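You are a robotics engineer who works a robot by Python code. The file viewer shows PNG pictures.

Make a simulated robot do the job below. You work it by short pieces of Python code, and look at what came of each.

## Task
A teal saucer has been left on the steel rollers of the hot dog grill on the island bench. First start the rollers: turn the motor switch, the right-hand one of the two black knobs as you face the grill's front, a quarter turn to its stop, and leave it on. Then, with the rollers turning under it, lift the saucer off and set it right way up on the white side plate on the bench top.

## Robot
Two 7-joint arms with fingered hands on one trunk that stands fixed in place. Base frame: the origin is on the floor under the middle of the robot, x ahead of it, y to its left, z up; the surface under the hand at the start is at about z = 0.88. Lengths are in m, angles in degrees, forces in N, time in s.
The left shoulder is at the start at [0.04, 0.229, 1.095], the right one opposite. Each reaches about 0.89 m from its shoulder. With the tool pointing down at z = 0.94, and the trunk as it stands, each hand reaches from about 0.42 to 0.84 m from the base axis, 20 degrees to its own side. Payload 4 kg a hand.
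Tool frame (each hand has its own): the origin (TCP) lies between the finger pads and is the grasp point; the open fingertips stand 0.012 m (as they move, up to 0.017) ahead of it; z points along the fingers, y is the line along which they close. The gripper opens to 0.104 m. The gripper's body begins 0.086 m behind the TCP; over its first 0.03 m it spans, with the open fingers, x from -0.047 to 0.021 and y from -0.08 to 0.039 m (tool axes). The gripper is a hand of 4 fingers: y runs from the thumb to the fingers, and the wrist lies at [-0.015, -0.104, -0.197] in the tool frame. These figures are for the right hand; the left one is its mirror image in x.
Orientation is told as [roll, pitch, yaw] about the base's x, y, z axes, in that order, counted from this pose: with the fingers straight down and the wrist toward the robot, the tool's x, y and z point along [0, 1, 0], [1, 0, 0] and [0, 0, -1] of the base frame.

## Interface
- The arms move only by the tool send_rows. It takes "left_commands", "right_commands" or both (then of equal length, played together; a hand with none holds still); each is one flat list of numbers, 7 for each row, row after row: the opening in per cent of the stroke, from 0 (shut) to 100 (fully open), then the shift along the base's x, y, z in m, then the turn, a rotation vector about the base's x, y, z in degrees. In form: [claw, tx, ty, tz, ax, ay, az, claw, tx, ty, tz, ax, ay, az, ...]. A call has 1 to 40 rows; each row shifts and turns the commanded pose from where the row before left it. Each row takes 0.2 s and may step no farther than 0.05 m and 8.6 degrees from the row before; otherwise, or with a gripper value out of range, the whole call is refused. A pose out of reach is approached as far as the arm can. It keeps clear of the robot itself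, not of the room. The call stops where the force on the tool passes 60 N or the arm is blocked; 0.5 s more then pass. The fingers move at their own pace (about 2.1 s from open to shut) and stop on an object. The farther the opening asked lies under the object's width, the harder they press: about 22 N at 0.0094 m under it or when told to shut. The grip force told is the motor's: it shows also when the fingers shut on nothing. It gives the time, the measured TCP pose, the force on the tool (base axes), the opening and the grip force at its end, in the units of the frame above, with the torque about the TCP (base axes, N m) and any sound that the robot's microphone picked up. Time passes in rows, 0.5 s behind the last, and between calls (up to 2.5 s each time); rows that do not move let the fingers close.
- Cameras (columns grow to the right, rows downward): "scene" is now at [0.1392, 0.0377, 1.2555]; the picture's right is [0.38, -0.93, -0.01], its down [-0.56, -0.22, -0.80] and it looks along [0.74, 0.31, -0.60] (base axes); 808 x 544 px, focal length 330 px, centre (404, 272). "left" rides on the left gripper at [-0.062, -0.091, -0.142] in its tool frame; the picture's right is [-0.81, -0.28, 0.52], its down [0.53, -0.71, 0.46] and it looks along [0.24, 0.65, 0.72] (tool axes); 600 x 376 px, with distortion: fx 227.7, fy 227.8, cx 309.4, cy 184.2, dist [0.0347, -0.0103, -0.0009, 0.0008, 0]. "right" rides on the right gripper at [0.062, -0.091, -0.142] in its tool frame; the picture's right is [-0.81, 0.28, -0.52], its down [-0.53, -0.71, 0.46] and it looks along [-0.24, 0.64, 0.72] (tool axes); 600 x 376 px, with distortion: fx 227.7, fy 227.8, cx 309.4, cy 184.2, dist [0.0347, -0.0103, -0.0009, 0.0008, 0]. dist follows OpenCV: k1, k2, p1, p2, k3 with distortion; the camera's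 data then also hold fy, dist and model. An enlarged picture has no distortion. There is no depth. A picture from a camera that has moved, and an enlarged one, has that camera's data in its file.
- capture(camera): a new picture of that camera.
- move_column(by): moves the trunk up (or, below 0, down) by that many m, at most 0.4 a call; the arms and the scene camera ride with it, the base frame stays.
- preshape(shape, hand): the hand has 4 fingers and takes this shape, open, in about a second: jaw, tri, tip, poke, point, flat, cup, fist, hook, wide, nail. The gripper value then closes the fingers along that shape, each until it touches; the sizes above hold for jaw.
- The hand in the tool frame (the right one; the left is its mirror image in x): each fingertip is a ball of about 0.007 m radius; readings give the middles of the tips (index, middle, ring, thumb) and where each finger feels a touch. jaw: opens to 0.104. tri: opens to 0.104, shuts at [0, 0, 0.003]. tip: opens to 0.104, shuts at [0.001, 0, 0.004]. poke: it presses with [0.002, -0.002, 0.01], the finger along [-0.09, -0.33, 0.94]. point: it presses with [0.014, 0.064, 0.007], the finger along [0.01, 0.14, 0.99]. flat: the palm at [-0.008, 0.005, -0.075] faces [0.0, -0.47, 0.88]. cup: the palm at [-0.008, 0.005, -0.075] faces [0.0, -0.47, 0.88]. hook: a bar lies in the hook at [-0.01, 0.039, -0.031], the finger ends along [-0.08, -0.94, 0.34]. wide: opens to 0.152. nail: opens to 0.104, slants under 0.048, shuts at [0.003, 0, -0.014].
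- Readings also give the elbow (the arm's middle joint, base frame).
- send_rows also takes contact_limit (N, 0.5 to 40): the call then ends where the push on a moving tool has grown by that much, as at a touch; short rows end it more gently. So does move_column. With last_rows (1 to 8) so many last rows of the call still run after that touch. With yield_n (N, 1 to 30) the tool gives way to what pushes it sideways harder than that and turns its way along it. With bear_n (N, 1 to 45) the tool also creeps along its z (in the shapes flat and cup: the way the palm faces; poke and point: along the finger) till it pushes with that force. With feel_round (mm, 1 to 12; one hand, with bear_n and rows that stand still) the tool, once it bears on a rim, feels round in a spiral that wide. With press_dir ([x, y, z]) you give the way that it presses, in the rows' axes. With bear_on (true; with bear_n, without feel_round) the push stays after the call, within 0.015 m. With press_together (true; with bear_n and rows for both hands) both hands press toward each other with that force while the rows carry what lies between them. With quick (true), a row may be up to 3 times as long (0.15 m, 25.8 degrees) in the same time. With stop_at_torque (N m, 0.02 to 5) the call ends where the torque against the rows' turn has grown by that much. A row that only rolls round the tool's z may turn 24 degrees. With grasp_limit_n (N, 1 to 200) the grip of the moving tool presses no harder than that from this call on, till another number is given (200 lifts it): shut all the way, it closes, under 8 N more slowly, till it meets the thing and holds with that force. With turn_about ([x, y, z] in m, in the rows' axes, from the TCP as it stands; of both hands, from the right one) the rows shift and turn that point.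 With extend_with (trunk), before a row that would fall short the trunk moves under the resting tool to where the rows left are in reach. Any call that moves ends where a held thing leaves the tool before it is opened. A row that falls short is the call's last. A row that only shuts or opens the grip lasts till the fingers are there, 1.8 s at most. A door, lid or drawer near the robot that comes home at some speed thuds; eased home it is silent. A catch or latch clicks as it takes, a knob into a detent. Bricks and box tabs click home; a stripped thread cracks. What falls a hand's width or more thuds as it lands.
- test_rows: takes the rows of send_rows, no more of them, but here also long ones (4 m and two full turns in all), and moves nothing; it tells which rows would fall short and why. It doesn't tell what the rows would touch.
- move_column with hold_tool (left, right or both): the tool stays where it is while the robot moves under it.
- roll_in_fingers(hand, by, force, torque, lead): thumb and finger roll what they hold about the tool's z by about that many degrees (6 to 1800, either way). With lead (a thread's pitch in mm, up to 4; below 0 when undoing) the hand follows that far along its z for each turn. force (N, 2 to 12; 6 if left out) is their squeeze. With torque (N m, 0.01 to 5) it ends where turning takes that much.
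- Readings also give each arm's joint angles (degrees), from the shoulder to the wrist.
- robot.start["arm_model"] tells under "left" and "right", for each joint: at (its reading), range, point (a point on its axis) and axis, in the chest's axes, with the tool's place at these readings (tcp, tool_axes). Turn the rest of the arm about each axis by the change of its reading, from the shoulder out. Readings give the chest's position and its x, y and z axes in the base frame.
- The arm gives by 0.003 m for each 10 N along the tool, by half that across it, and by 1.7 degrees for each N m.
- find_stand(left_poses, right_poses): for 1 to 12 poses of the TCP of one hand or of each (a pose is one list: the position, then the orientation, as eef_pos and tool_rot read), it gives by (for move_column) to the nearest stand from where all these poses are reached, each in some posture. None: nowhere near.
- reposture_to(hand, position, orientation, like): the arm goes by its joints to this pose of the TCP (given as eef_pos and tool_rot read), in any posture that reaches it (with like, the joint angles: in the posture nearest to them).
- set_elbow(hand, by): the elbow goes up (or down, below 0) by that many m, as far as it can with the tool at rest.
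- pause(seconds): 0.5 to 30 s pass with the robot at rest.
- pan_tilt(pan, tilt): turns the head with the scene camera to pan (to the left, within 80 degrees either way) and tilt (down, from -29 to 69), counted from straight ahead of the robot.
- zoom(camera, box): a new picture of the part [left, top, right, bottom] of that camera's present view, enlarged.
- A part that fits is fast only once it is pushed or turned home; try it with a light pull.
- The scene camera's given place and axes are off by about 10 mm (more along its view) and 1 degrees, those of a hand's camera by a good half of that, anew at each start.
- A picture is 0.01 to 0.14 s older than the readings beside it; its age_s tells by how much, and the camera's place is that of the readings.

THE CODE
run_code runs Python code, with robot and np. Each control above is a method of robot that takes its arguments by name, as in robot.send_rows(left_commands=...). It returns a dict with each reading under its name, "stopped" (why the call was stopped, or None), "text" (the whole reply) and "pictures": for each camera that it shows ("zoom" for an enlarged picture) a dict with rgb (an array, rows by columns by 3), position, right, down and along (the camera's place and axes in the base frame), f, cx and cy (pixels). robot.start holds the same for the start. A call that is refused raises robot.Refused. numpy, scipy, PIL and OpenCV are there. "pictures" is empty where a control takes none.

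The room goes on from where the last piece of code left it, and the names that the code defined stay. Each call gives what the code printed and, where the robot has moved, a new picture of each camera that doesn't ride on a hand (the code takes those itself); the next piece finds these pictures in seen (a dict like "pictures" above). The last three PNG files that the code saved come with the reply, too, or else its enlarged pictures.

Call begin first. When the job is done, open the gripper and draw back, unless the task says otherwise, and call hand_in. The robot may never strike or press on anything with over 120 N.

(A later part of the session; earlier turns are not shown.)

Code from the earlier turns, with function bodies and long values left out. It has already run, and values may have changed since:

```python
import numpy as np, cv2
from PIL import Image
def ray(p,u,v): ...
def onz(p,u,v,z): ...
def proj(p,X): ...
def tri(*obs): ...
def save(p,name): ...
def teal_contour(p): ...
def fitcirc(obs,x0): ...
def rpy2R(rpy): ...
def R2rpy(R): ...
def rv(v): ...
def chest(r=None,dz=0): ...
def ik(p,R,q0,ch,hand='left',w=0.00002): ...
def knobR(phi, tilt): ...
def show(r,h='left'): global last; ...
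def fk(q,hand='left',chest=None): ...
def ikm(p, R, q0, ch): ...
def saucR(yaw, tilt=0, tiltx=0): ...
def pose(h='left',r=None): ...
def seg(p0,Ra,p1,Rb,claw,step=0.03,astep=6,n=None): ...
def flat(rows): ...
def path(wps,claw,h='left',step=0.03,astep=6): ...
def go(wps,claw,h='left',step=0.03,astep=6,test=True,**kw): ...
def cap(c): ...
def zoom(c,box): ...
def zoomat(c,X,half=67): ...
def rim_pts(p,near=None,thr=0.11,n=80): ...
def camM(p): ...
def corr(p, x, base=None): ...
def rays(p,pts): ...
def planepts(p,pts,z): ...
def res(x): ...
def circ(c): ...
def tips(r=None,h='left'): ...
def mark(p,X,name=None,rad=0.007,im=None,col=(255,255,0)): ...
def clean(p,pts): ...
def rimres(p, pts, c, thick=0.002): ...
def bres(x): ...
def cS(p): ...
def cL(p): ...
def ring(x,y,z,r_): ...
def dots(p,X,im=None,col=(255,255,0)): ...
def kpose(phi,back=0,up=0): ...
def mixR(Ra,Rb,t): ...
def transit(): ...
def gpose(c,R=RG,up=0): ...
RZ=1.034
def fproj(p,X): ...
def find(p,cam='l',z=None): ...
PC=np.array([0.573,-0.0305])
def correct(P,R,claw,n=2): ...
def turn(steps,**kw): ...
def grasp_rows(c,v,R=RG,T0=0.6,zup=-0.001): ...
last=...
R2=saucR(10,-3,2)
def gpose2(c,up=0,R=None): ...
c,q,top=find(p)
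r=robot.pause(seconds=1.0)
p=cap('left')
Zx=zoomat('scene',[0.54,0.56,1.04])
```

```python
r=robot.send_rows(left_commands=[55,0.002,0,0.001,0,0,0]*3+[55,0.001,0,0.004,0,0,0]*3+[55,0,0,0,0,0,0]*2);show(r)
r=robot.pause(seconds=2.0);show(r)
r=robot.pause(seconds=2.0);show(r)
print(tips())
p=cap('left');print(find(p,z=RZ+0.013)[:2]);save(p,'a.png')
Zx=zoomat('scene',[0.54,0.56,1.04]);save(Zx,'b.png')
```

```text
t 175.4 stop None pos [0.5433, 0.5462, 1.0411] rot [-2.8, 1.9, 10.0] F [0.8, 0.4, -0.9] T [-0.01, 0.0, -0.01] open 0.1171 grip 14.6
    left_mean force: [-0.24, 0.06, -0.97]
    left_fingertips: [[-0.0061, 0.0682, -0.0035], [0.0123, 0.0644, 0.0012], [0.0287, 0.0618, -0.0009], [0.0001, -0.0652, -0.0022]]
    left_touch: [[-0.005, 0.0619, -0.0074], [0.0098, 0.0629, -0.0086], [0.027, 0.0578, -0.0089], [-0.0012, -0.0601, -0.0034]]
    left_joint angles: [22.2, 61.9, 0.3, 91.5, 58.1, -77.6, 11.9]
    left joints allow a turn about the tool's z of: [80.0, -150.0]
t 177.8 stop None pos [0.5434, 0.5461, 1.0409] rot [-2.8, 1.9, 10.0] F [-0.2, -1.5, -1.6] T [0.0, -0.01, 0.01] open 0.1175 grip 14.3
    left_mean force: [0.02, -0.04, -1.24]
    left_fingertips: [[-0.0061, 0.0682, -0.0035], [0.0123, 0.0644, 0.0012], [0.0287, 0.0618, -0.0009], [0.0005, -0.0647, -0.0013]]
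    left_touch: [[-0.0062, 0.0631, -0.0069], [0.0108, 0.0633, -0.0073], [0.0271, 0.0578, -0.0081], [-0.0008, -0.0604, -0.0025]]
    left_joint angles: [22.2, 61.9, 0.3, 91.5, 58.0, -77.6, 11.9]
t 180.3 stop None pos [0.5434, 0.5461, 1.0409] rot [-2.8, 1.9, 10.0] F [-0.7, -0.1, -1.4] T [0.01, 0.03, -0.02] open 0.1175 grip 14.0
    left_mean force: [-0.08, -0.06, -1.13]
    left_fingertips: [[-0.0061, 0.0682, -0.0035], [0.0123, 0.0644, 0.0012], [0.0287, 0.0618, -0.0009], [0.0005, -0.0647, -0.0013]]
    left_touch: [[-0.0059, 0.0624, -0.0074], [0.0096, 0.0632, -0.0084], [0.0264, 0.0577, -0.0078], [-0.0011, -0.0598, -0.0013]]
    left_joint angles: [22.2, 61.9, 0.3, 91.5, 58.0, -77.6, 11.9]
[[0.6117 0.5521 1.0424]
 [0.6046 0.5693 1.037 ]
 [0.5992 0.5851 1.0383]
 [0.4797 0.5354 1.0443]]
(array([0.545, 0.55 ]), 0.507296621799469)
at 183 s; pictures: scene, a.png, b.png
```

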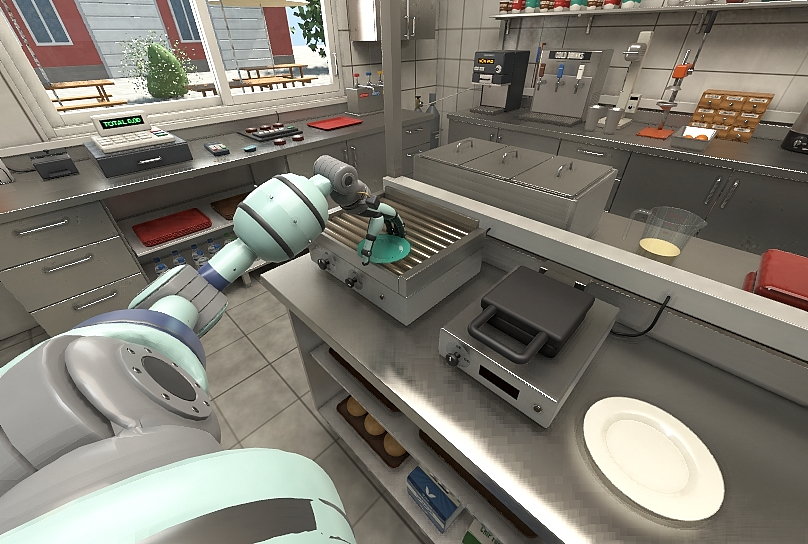

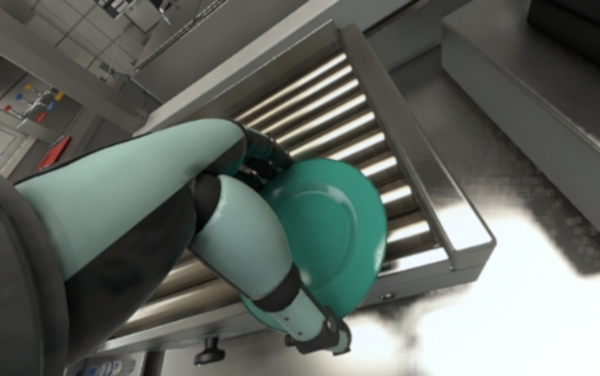

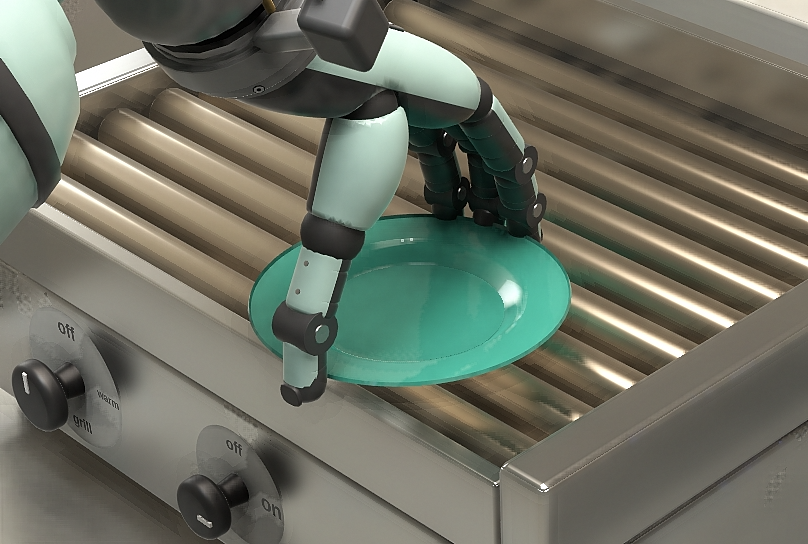

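```python
for i in range(6):
    r=robot.pause(seconds=2.0);last=r
    print(r['t'],r['left_mean force'],r['left_opening'],r['left_grip_force'],r['left_touch'],r['left_fingertips'][3])
Zy=zoomat('scene',[0.54,0.56,1.04]);save(Zy,'b.png')
```

```text
186.6 [0.02, -0.01, -1.05] 0.1167 14.4 [[-0.006, 0.0619, -0.0065], [0.0092, 0.0629, -0.0082], [0.0263, 0.0581, -0.0086], [-0.0006, -0.0594, -0.0014]] [0.0005, -0.0634, -0.0008]
188.9 [-0.13, -0.03, -1.03] 0.1167 13.4 [[-0.0052, 0.0619, -0.0077], [0.0105, 0.0625, -0.0087], [0.0277, 0.0584, -0.0091], [-0.0003, -0.06, -0.002]] [0.0005, -0.0634, -0.0008]
191.3 [0.18, 0.0, -1.33] 0.1167 13.7 [[-0.0059, 0.062, -0.0066], [0.0099, 0.063, -0.0091], [0.027, 0.0583, -0.0087], [-0.0007, -0.0599, -0.0011]] [0.0005, -0.0634, -0.0008]
193.7 [-0.07, -0.07, -1.06] 0.1167 13.9 [[-0.0065, 0.0626, -0.0071], [0.0107, 0.0629, -0.0085], [0.0276, 0.0578, -0.0094], [-0.0008, -0.0605, -0.0022]] [0.0005, -0.0634, -0.0008]
196.1 [-0.02, -0.2, -1.07] 0.1167 13.9 [[-0.0057, 0.0619, -0.0074], [0.0101, 0.0629, -0.0084], [0.0265, 0.0583, -0.0086], [-0.001, -0.0609, -0.0022]] [0.0005, -0.0634, -0.0008]
198.5 [0.01, -0.08, -1.11] 0.1167 13.9 [[-0.0062, 0.0625, -0.0071], [0.0098, 0.0624, -0.0082], [0.0267, 0.0579, -0.0091], [-0.0008, -0.0592, -0.0023]] [0.0005, -0.0634, -0.0008]
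at 200 s; pictures: scene, b.png
```

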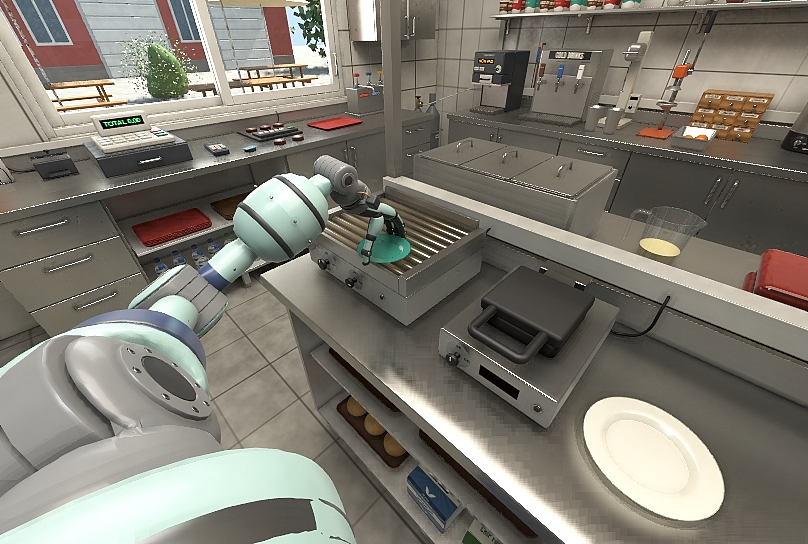

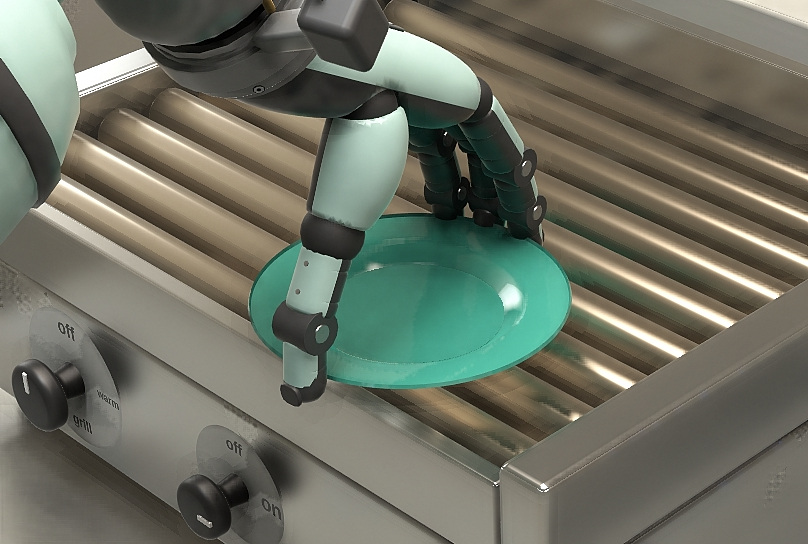

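```python
T_=np.array(last['left_touch'])
A=np.c_[2*T_[:,:2],np.ones(4)];s_=np.linalg.lstsq(A,(T_[:,:2]**2).sum(1),rcond=None)[0]
ct=np.array([s_[0],s_[1],-0.005]);print(ct,np.sqrt(s_[2]+s_[0]**2+s_[1]**2))
p0,Ra=pose()
Rp=rv([0,0,-15])@Ra
tgt=np.array([PC[0]-0.009,PC[1]+0.001,0])-Rp@ct
from scipy.interpolate import PchipInterpolator
wp=np.array([p0,[p0[0]+0.003,p0[1]-0.005,1.075],[0.55,0.48,1.09],[0.555,0.25,1.09],[0.558,0.06,1.08],[tgt[0],tgt[1]+0.01,1.03],[tgt[0],tgt[1],0.985],[tgt[0],tgt[1],0.945]])
sd=np.r_[0,np.cumsum(np.linalg.norm(np.diff(wp,axis=0),axis=1))]
f=PchipInterpolator(sd,wp);n=40;u=np.linspace(0,1,n+1);u=u-np.sin(2*np.pi*u)/(2*np.pi)*0.85
P=f(u*sd[-1]);rows=[[55,*(P[i+1]-P[i]),0,0,-15*(u[i+1]-u[i])] for i in range(n)]
print(tgt,np.linalg.norm(np.diff(P,axis=0),axis=1).max())
t=robot.test_rows(left_commands=flat(rows))['text'];print(t)
if 'every row is in reach' in t:
    r=robot.send_rows(left_commands=flat(rows));show(r);print(r['left_elbow'])
    r=robot.pan_tilt(pan=5,tilt=45);show(r)
    save(cap('left'),'a.png')
    save(zoomat('scene',[0.571,-0.031,0.93],100),'b.png')
```

```text
[ 0.0021  0.0019 -0.005 ] 0.06113759222424409
[ 0.5618 -0.0317 -0.0048] 0.03304633770002725
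every row is in reach
left fingertips at the last pose, as now bent (base frame): [[0.628, -0.044, 0.946], [0.627, -0.026, 0.941], [0.625, -0.009, 0.943], [0.497, -0.026, 0.948]]
t 211.3 stop None pos [0.5617, -0.0311, 0.9442] rot [-3.1, 2.2, -4.8] F [-0.3, -0.6, -0.7] T [-0.01, 0.01, 0.05] open 0.1167 grip 14.2
    left_fingertips: [[-0.0061, 0.0682, -0.0035], [0.0123, 0.0644, 0.0012], [0.0287, 0.0618, -0.0009], [0.0005, -0.0634, -0.0008]]
    left_touch: [[-0.0059, 0.062, -0.0063], [0.01, 0.0632, -0.0083], [0.0272, 0.0578, -0.0089], [-0.0008, -0.0587, -0.0016]]
    left_joint angles: [52.9, 13.3, -64.6, 96.5, 23.7, -87.5, 62.0]
    left joints allow a turn about the tool's z of: [130.0, -110.0]
[0.3208, 0.282, 1.0771]
t 213.1 stop None pos [0.5617, -0.0312, 0.9443] rot [-3.1, 2.2, -4.8] F [-0.1, -0.9, -1.1] T [-0.02, -0.01, -0.02] open 0.1167 grip 13.6
    left_fingertips: [[-0.0061, 0.0682, -0.0035], [0.0123, 0.0644, 0.0012], [0.0287, 0.0618, -0.0009], [0.0005, -0.0634, -0.0008]]
    left_touch: [[-0.0061, 0.0623, -0.0059], [0.0094, 0.0634, -0.0076], [0.0266, 0.0581, -0.0087], [-0.0015, -0.0595, -0.0026]]
    left_joint angles: [52.9, 13.3, -64.6, 96.5, 23.7, -87.5, 62.0]
at 216 s; pictures: scene, a.png, b.png
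```

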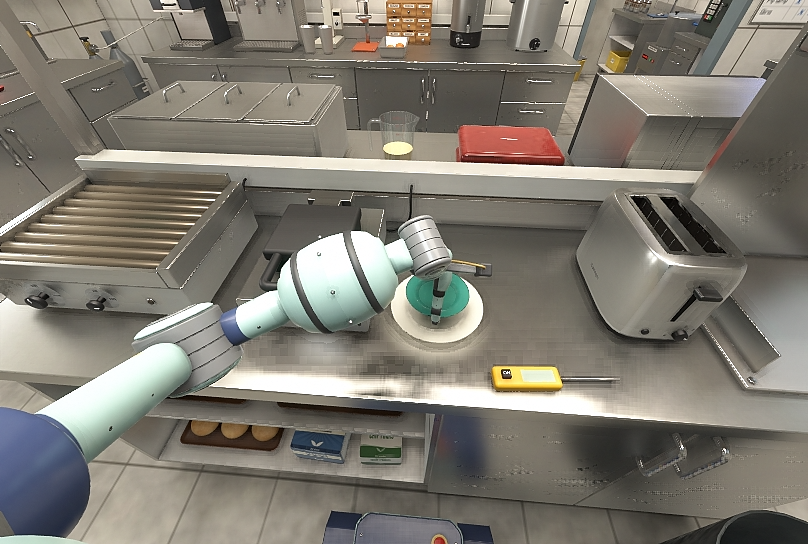

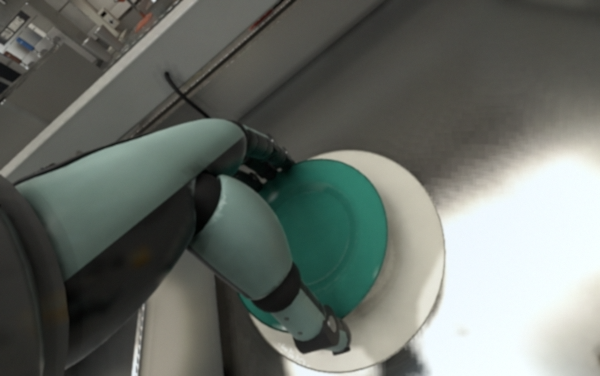

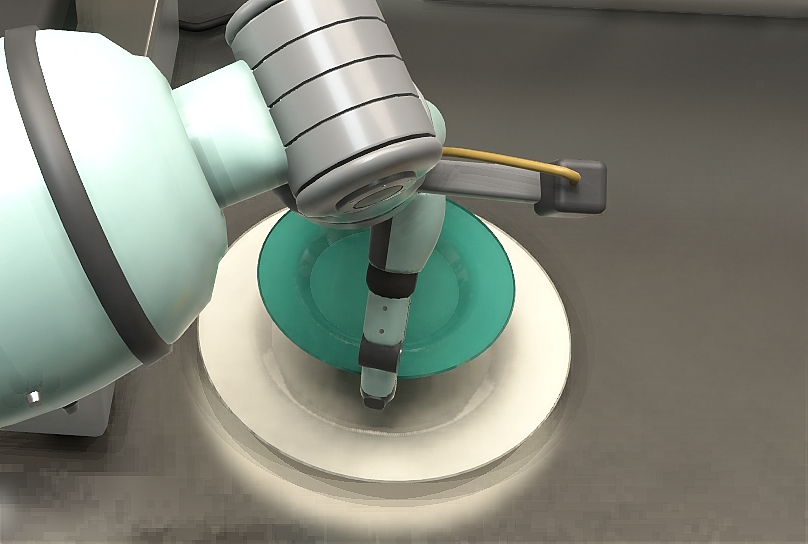

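```python
r=robot.send_rows(left_commands=[55,0,0,-0.004,0,0,0]*6+[55,0,0,-0.0015,0,0,0]*18,contact_limit=2.0);show(r)
r=robot.pause(seconds=0.8);show(r)
print(tips())
save(cap('left'),'a.png')
save(zoomat('scene',[0.571,-0.031,0.91],80),'b.png')
```

```text
t 222.0 stop stopped in row 20 (left hand): the force on the tool changed by as much as was asked; the commanded pose now lies on the row's line, as far along as the tool got pos [0.5606, -0.0314, 0.9048] rot [-3.1, 2.3, -4.8] F [-0.3, -0.1, -1.2] T [0.03, 0.08, -0.04] open 0.1167 grip 14.3
    left_fingertips: [[-0.0061, 0.0682, -0.0035], [0.0123, 0.0644, 0.0012], [0.0287, 0.0618, -0.0009], [0.0005, -0.0634, -0.0008]]
    left_touch: [[-0.0051, 0.0614, -0.0061], [0.01, 0.0628, -0.0074], [0.0276, 0.0571, -0.0091], [-0.0011, -0.0598, -0.0012]]
    left_joint angles: [49.7, 13.1, -66.0, 93.3, 20.7, -82.8, 62.0]
    left joints allow a turn about the tool's z of: [130.0, -100.0]
    stopped in row 20 (left hand): the force on the tool changed by as much as was asked; the commanded pose now lies on the row's line, as far along as the tool got
t 223.2 stop None pos [0.5606, -0.0315, 0.9048] rot [-3.1, 2.2, -4.8] F [-0.1, 0.7, 0.6] T [-0.02, 0.03, -0.02] open 0.1167 grip 13.6
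    left_mean force: [0.27, 0.12, -0.62]
    left_fingertips: [[-0.0061, 0.0682, -0.0035], [0.0123, 0.0644, 0.0012], [0.0287, 0.0618, -0.0009], [0.0005, -0.0634, -0.0008]]
    left_touch: [[-0.0062, 0.0624, -0.0055], [0.0097, 0.0628, -0.0088], [0.0271, 0.0585, -0.0082], [0.0001, -0.0597, -0.0008]]
    left_joint angles: [49.7, 13.1, -66.0, 93.3, 20.7, -82.8, 62.0]
[[ 0.6282 -0.0431  0.906 ]
 [ 0.6257 -0.0247  0.9005]
 [ 0.6245 -0.0081  0.9018]
 [ 0.4975 -0.0257  0.908 ]]
at 225 s; pictures: scene, a.png, b.png
```

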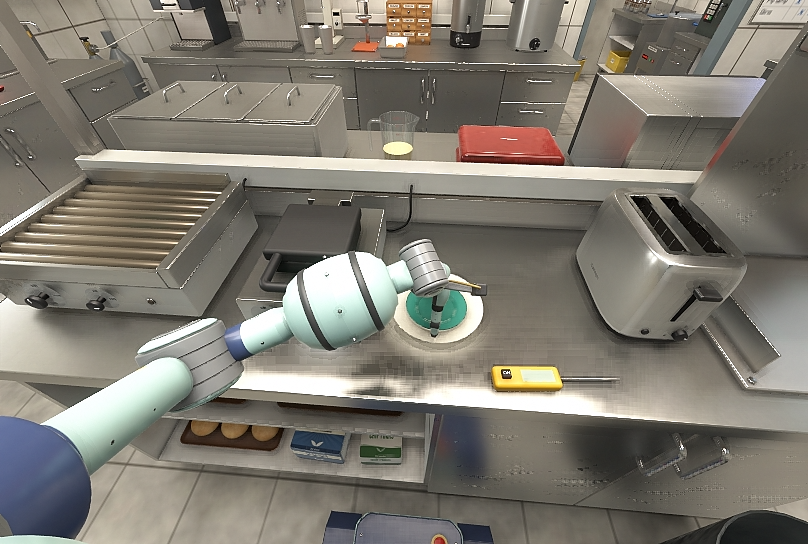

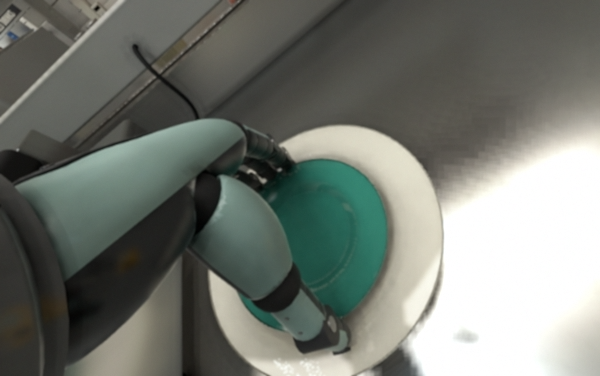

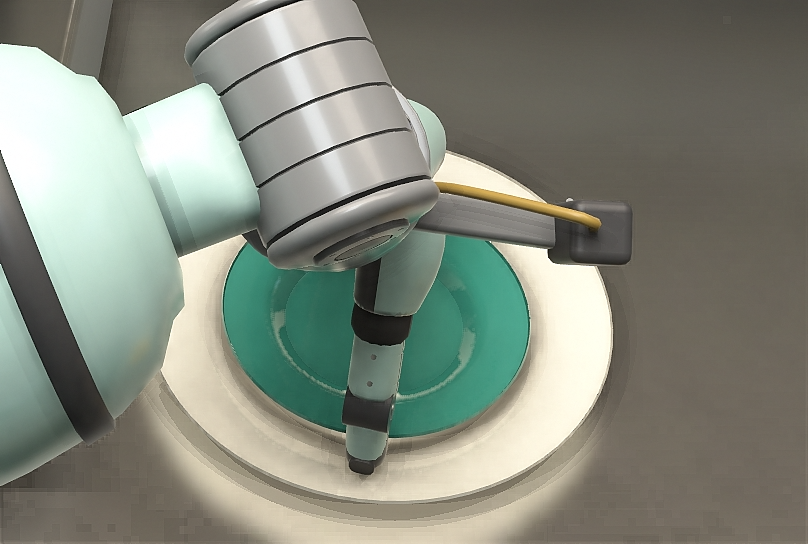

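```python
r=robot.send_rows(left_commands=[55,0,0,-0.0005,0,0,0]*2+[55,0,0,0,0,0,0]*2);show(r)
r=robot.send_rows(left_commands=[82,0,0,0,0,0,0]*3+[85,0,0,0.001,0,0,0,88,0,0,0.001,0,0,0,90,0,0,0.001,0,0,0]+[90,0,0,0,0,0,0]*2);show(r)
save(cap('left'),'a.png')
if 'left_touch' not in r:
    r=robot.send_rows(left_commands=[94,0,0,0.005,0,0,0]*3+[100,0,0,0.015,0,0,0]*4);show(r)
save(cap('left'),'b.png')
```

```text
t 228.2 stop None pos [0.5606, -0.0315, 0.9048] rot [-3.1, 2.2, -4.8] F [-0.3, 0.0, -0.9] T [0.04, 0.03, 0.02] open 0.1167 grip 13.7
    left_mean force: [0.4, -0.28, -0.2]
    left_fingertips: [[-0.0061, 0.0682, -0.0035], [0.0123, 0.0644, 0.0012], [0.0287, 0.0618, -0.0009], [0.0005, -0.0634, -0.0008]]
    left_touch: [[-0.0062, 0.0619, -0.0058], [0.0102, 0.0627, -0.0081], [0.0274, 0.0577, -0.0089], [0.0, -0.0602, -0.0004]]
    left_joint angles: [49.7, 13.1, -66.0, 93.3, 20.7, -82.8, 62.0]
    left joints allow a turn about the tool's z of: [120.0, -100.0]
t 230.9 stop None pos [0.5613, -0.0323, 0.906] rot [-3.1, 2.2, -4.8] F [-0.3, -0.9, -0.3] T [0.02, 0.0, 0.05] open 0.1373 grip 0.2
    left_mean force: [-0.04, 0.3, -0.19]
    left_fingertips: [[-0.0059, 0.0755, -0.0076], [0.011, 0.0753, -0.0077], [0.0278, 0.0761, -0.0113], [0.0004, -0.0757, -0.0079]]
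    left_joint angles: [49.8, 13.2, -65.8, 93.5, 20.7, -83.0, 62.0]
    left joints allow a turn about the tool's z of: [130.0, -100.0]
t 233.8 stop None pos [0.5603, -0.0322, 0.9818] rot [-3.0, 2.0, -4.9] F [-0.8, 0.2, -0.1] T [-0.01, 0.01, -0.02] open 0.1511 grip 0.1
    left_fingertips: [[-0.0072, 0.0827, -0.0136], [0.0109, 0.0823, -0.0133], [0.0283, 0.0833, -0.0168], [-0.0001, -0.0837, -0.0149]]
    left_joint angles: [54.8, 12.3, -61.6, 98.6, 25.3, -92.3, 60.6]
    left joints allow a turn about the tool's z of: [140.0, -110.0]
at 235 s; pictures: scene, a.png, b.png
```

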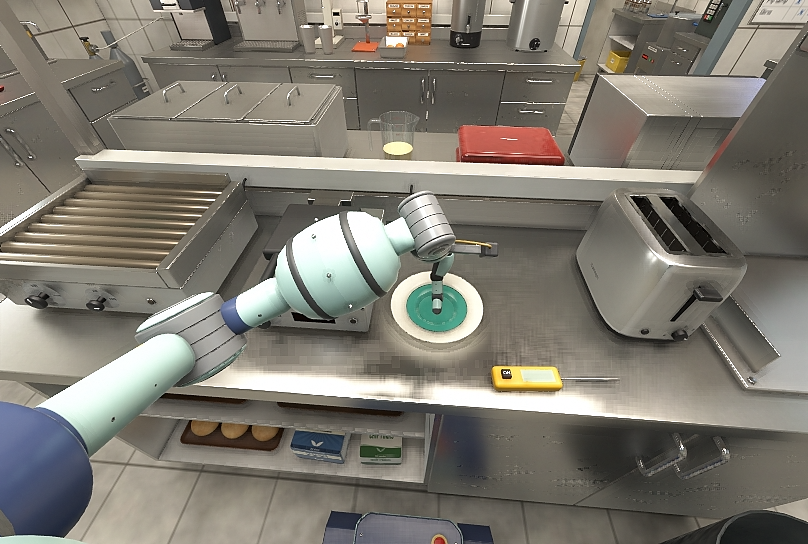

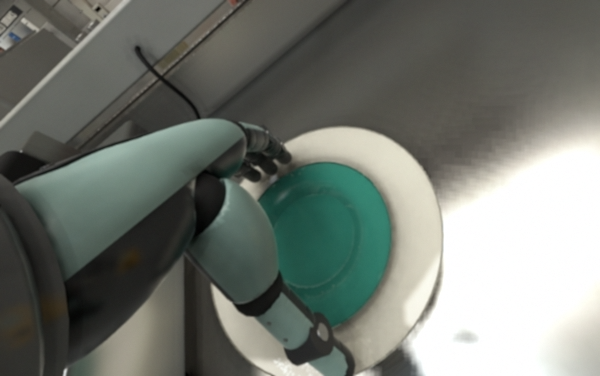

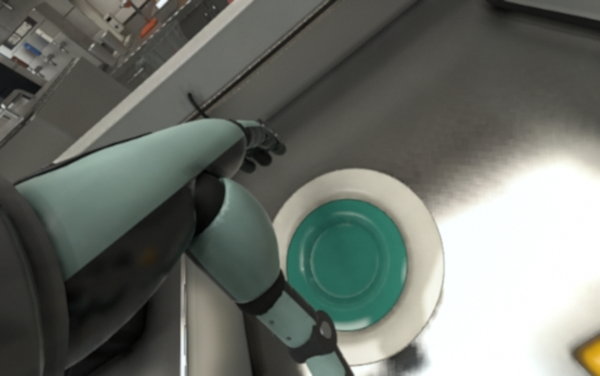

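```python
r=go([([0.55,-0.02,1.10],None),([0.52,0.25,1.17],rpy2R([0,0,10])),([0.45,0.45,1.20],rpy2R([0,0,15]))],100)
save(zoomat('scene',[0.571,-0.031,0.90],75),'a.png')
r=robot.pan_tilt(pan=45,tilt=36);show(r)
Zf=zoom('scene',[295,230,430,321]);save(Zf,'b.png')
# overlay where the pointer lies for a 90 degree turn
p=cS(Zf);im=Zf['rgb'].copy()
for ang,col in [(90,(255,0,0)),(75,(0,0,255))]:
    X=np.array([[0.4785,0.6203-rr*np.sin(np.radians(ang)),0.939+rr*np.cos(np.radians(ang))] for rr in np.linspace(0,0.02,6)])
    u=proj(p,X)
    print(ang,u[[0,2,3]].round())
    for q_ in u: cv2.circle(im,(int(round(q_[0])),int(round(q_[1]))),1,col,-1)
Image.fromarray(cv2.resize(im[230:390,270:560],None,fx=3,fy=3,interpolation=cv2.INTER_CUBIC)).save('c.png')
```

```text
t 242.5 stop None pos [0.4486, 0.451, 1.1994] rot [0.1, 0.1, 14.7] F [0.9, 0.1, -1.2] T [0.01, -0.02, -0.03] open 0.1511 grip 0.0
    left_fingertips: [[-0.0072, 0.0827, -0.0136], [0.0109, 0.0823, -0.0133], [0.0283, 0.0833, -0.0168], [-0.0001, -0.0837, -0.0149]]
    left_joint angles: [60.3, 90.7, -36.2, 121.1, 76.4, -83.6, 44.2]
    left joints allow a turn about the tool's z of: [120.0, -40.0]
t 245.9 stop None pos [0.4504, 0.4506, 1.2004] rot [0.1, 0.1, 14.7] F [0.4, 0.3, 0.2] T [-0.03, 0.04, 0.01] open 0.1511 grip 0.0
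    left_fingertips: [[-0.0072, 0.0827, -0.0136], [0.0109, 0.0823, -0.0133], [0.0283, 0.0833, -0.0168], [-0.0001, -0.0837, -0.0149]]
    left_joint angles: [60.2, 90.7, -36.3, 121.1, 76.4, -83.5, 44.3]
90 [[317. 317.]
 [329. 325.]
 [335. 330.]]
75 [[317. 317.]
 [328. 321.]
 [334. 323.]]
at 247 s; pictures: scene, a.png, b.png, c.png
```

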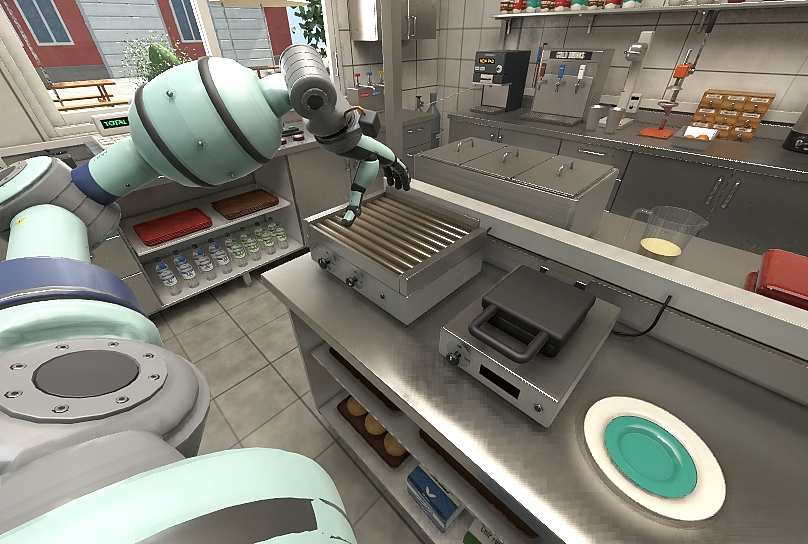

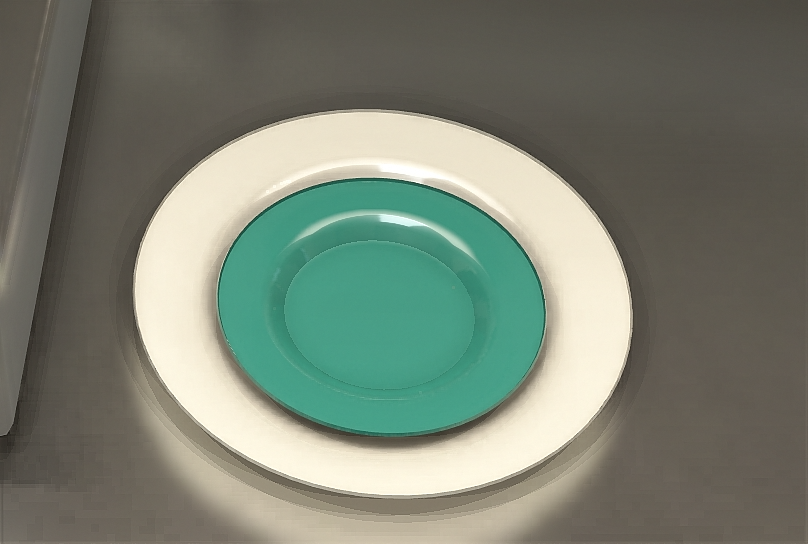

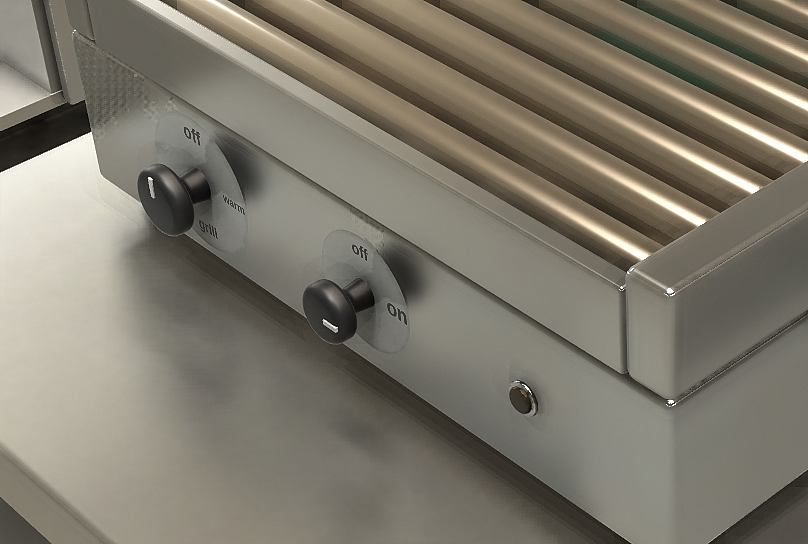

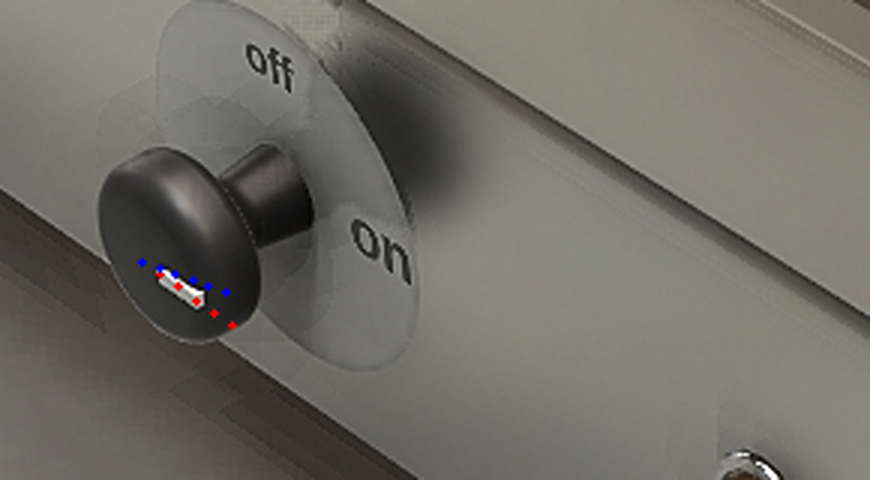

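Request:
hand_in()

```text
Handed in.
```

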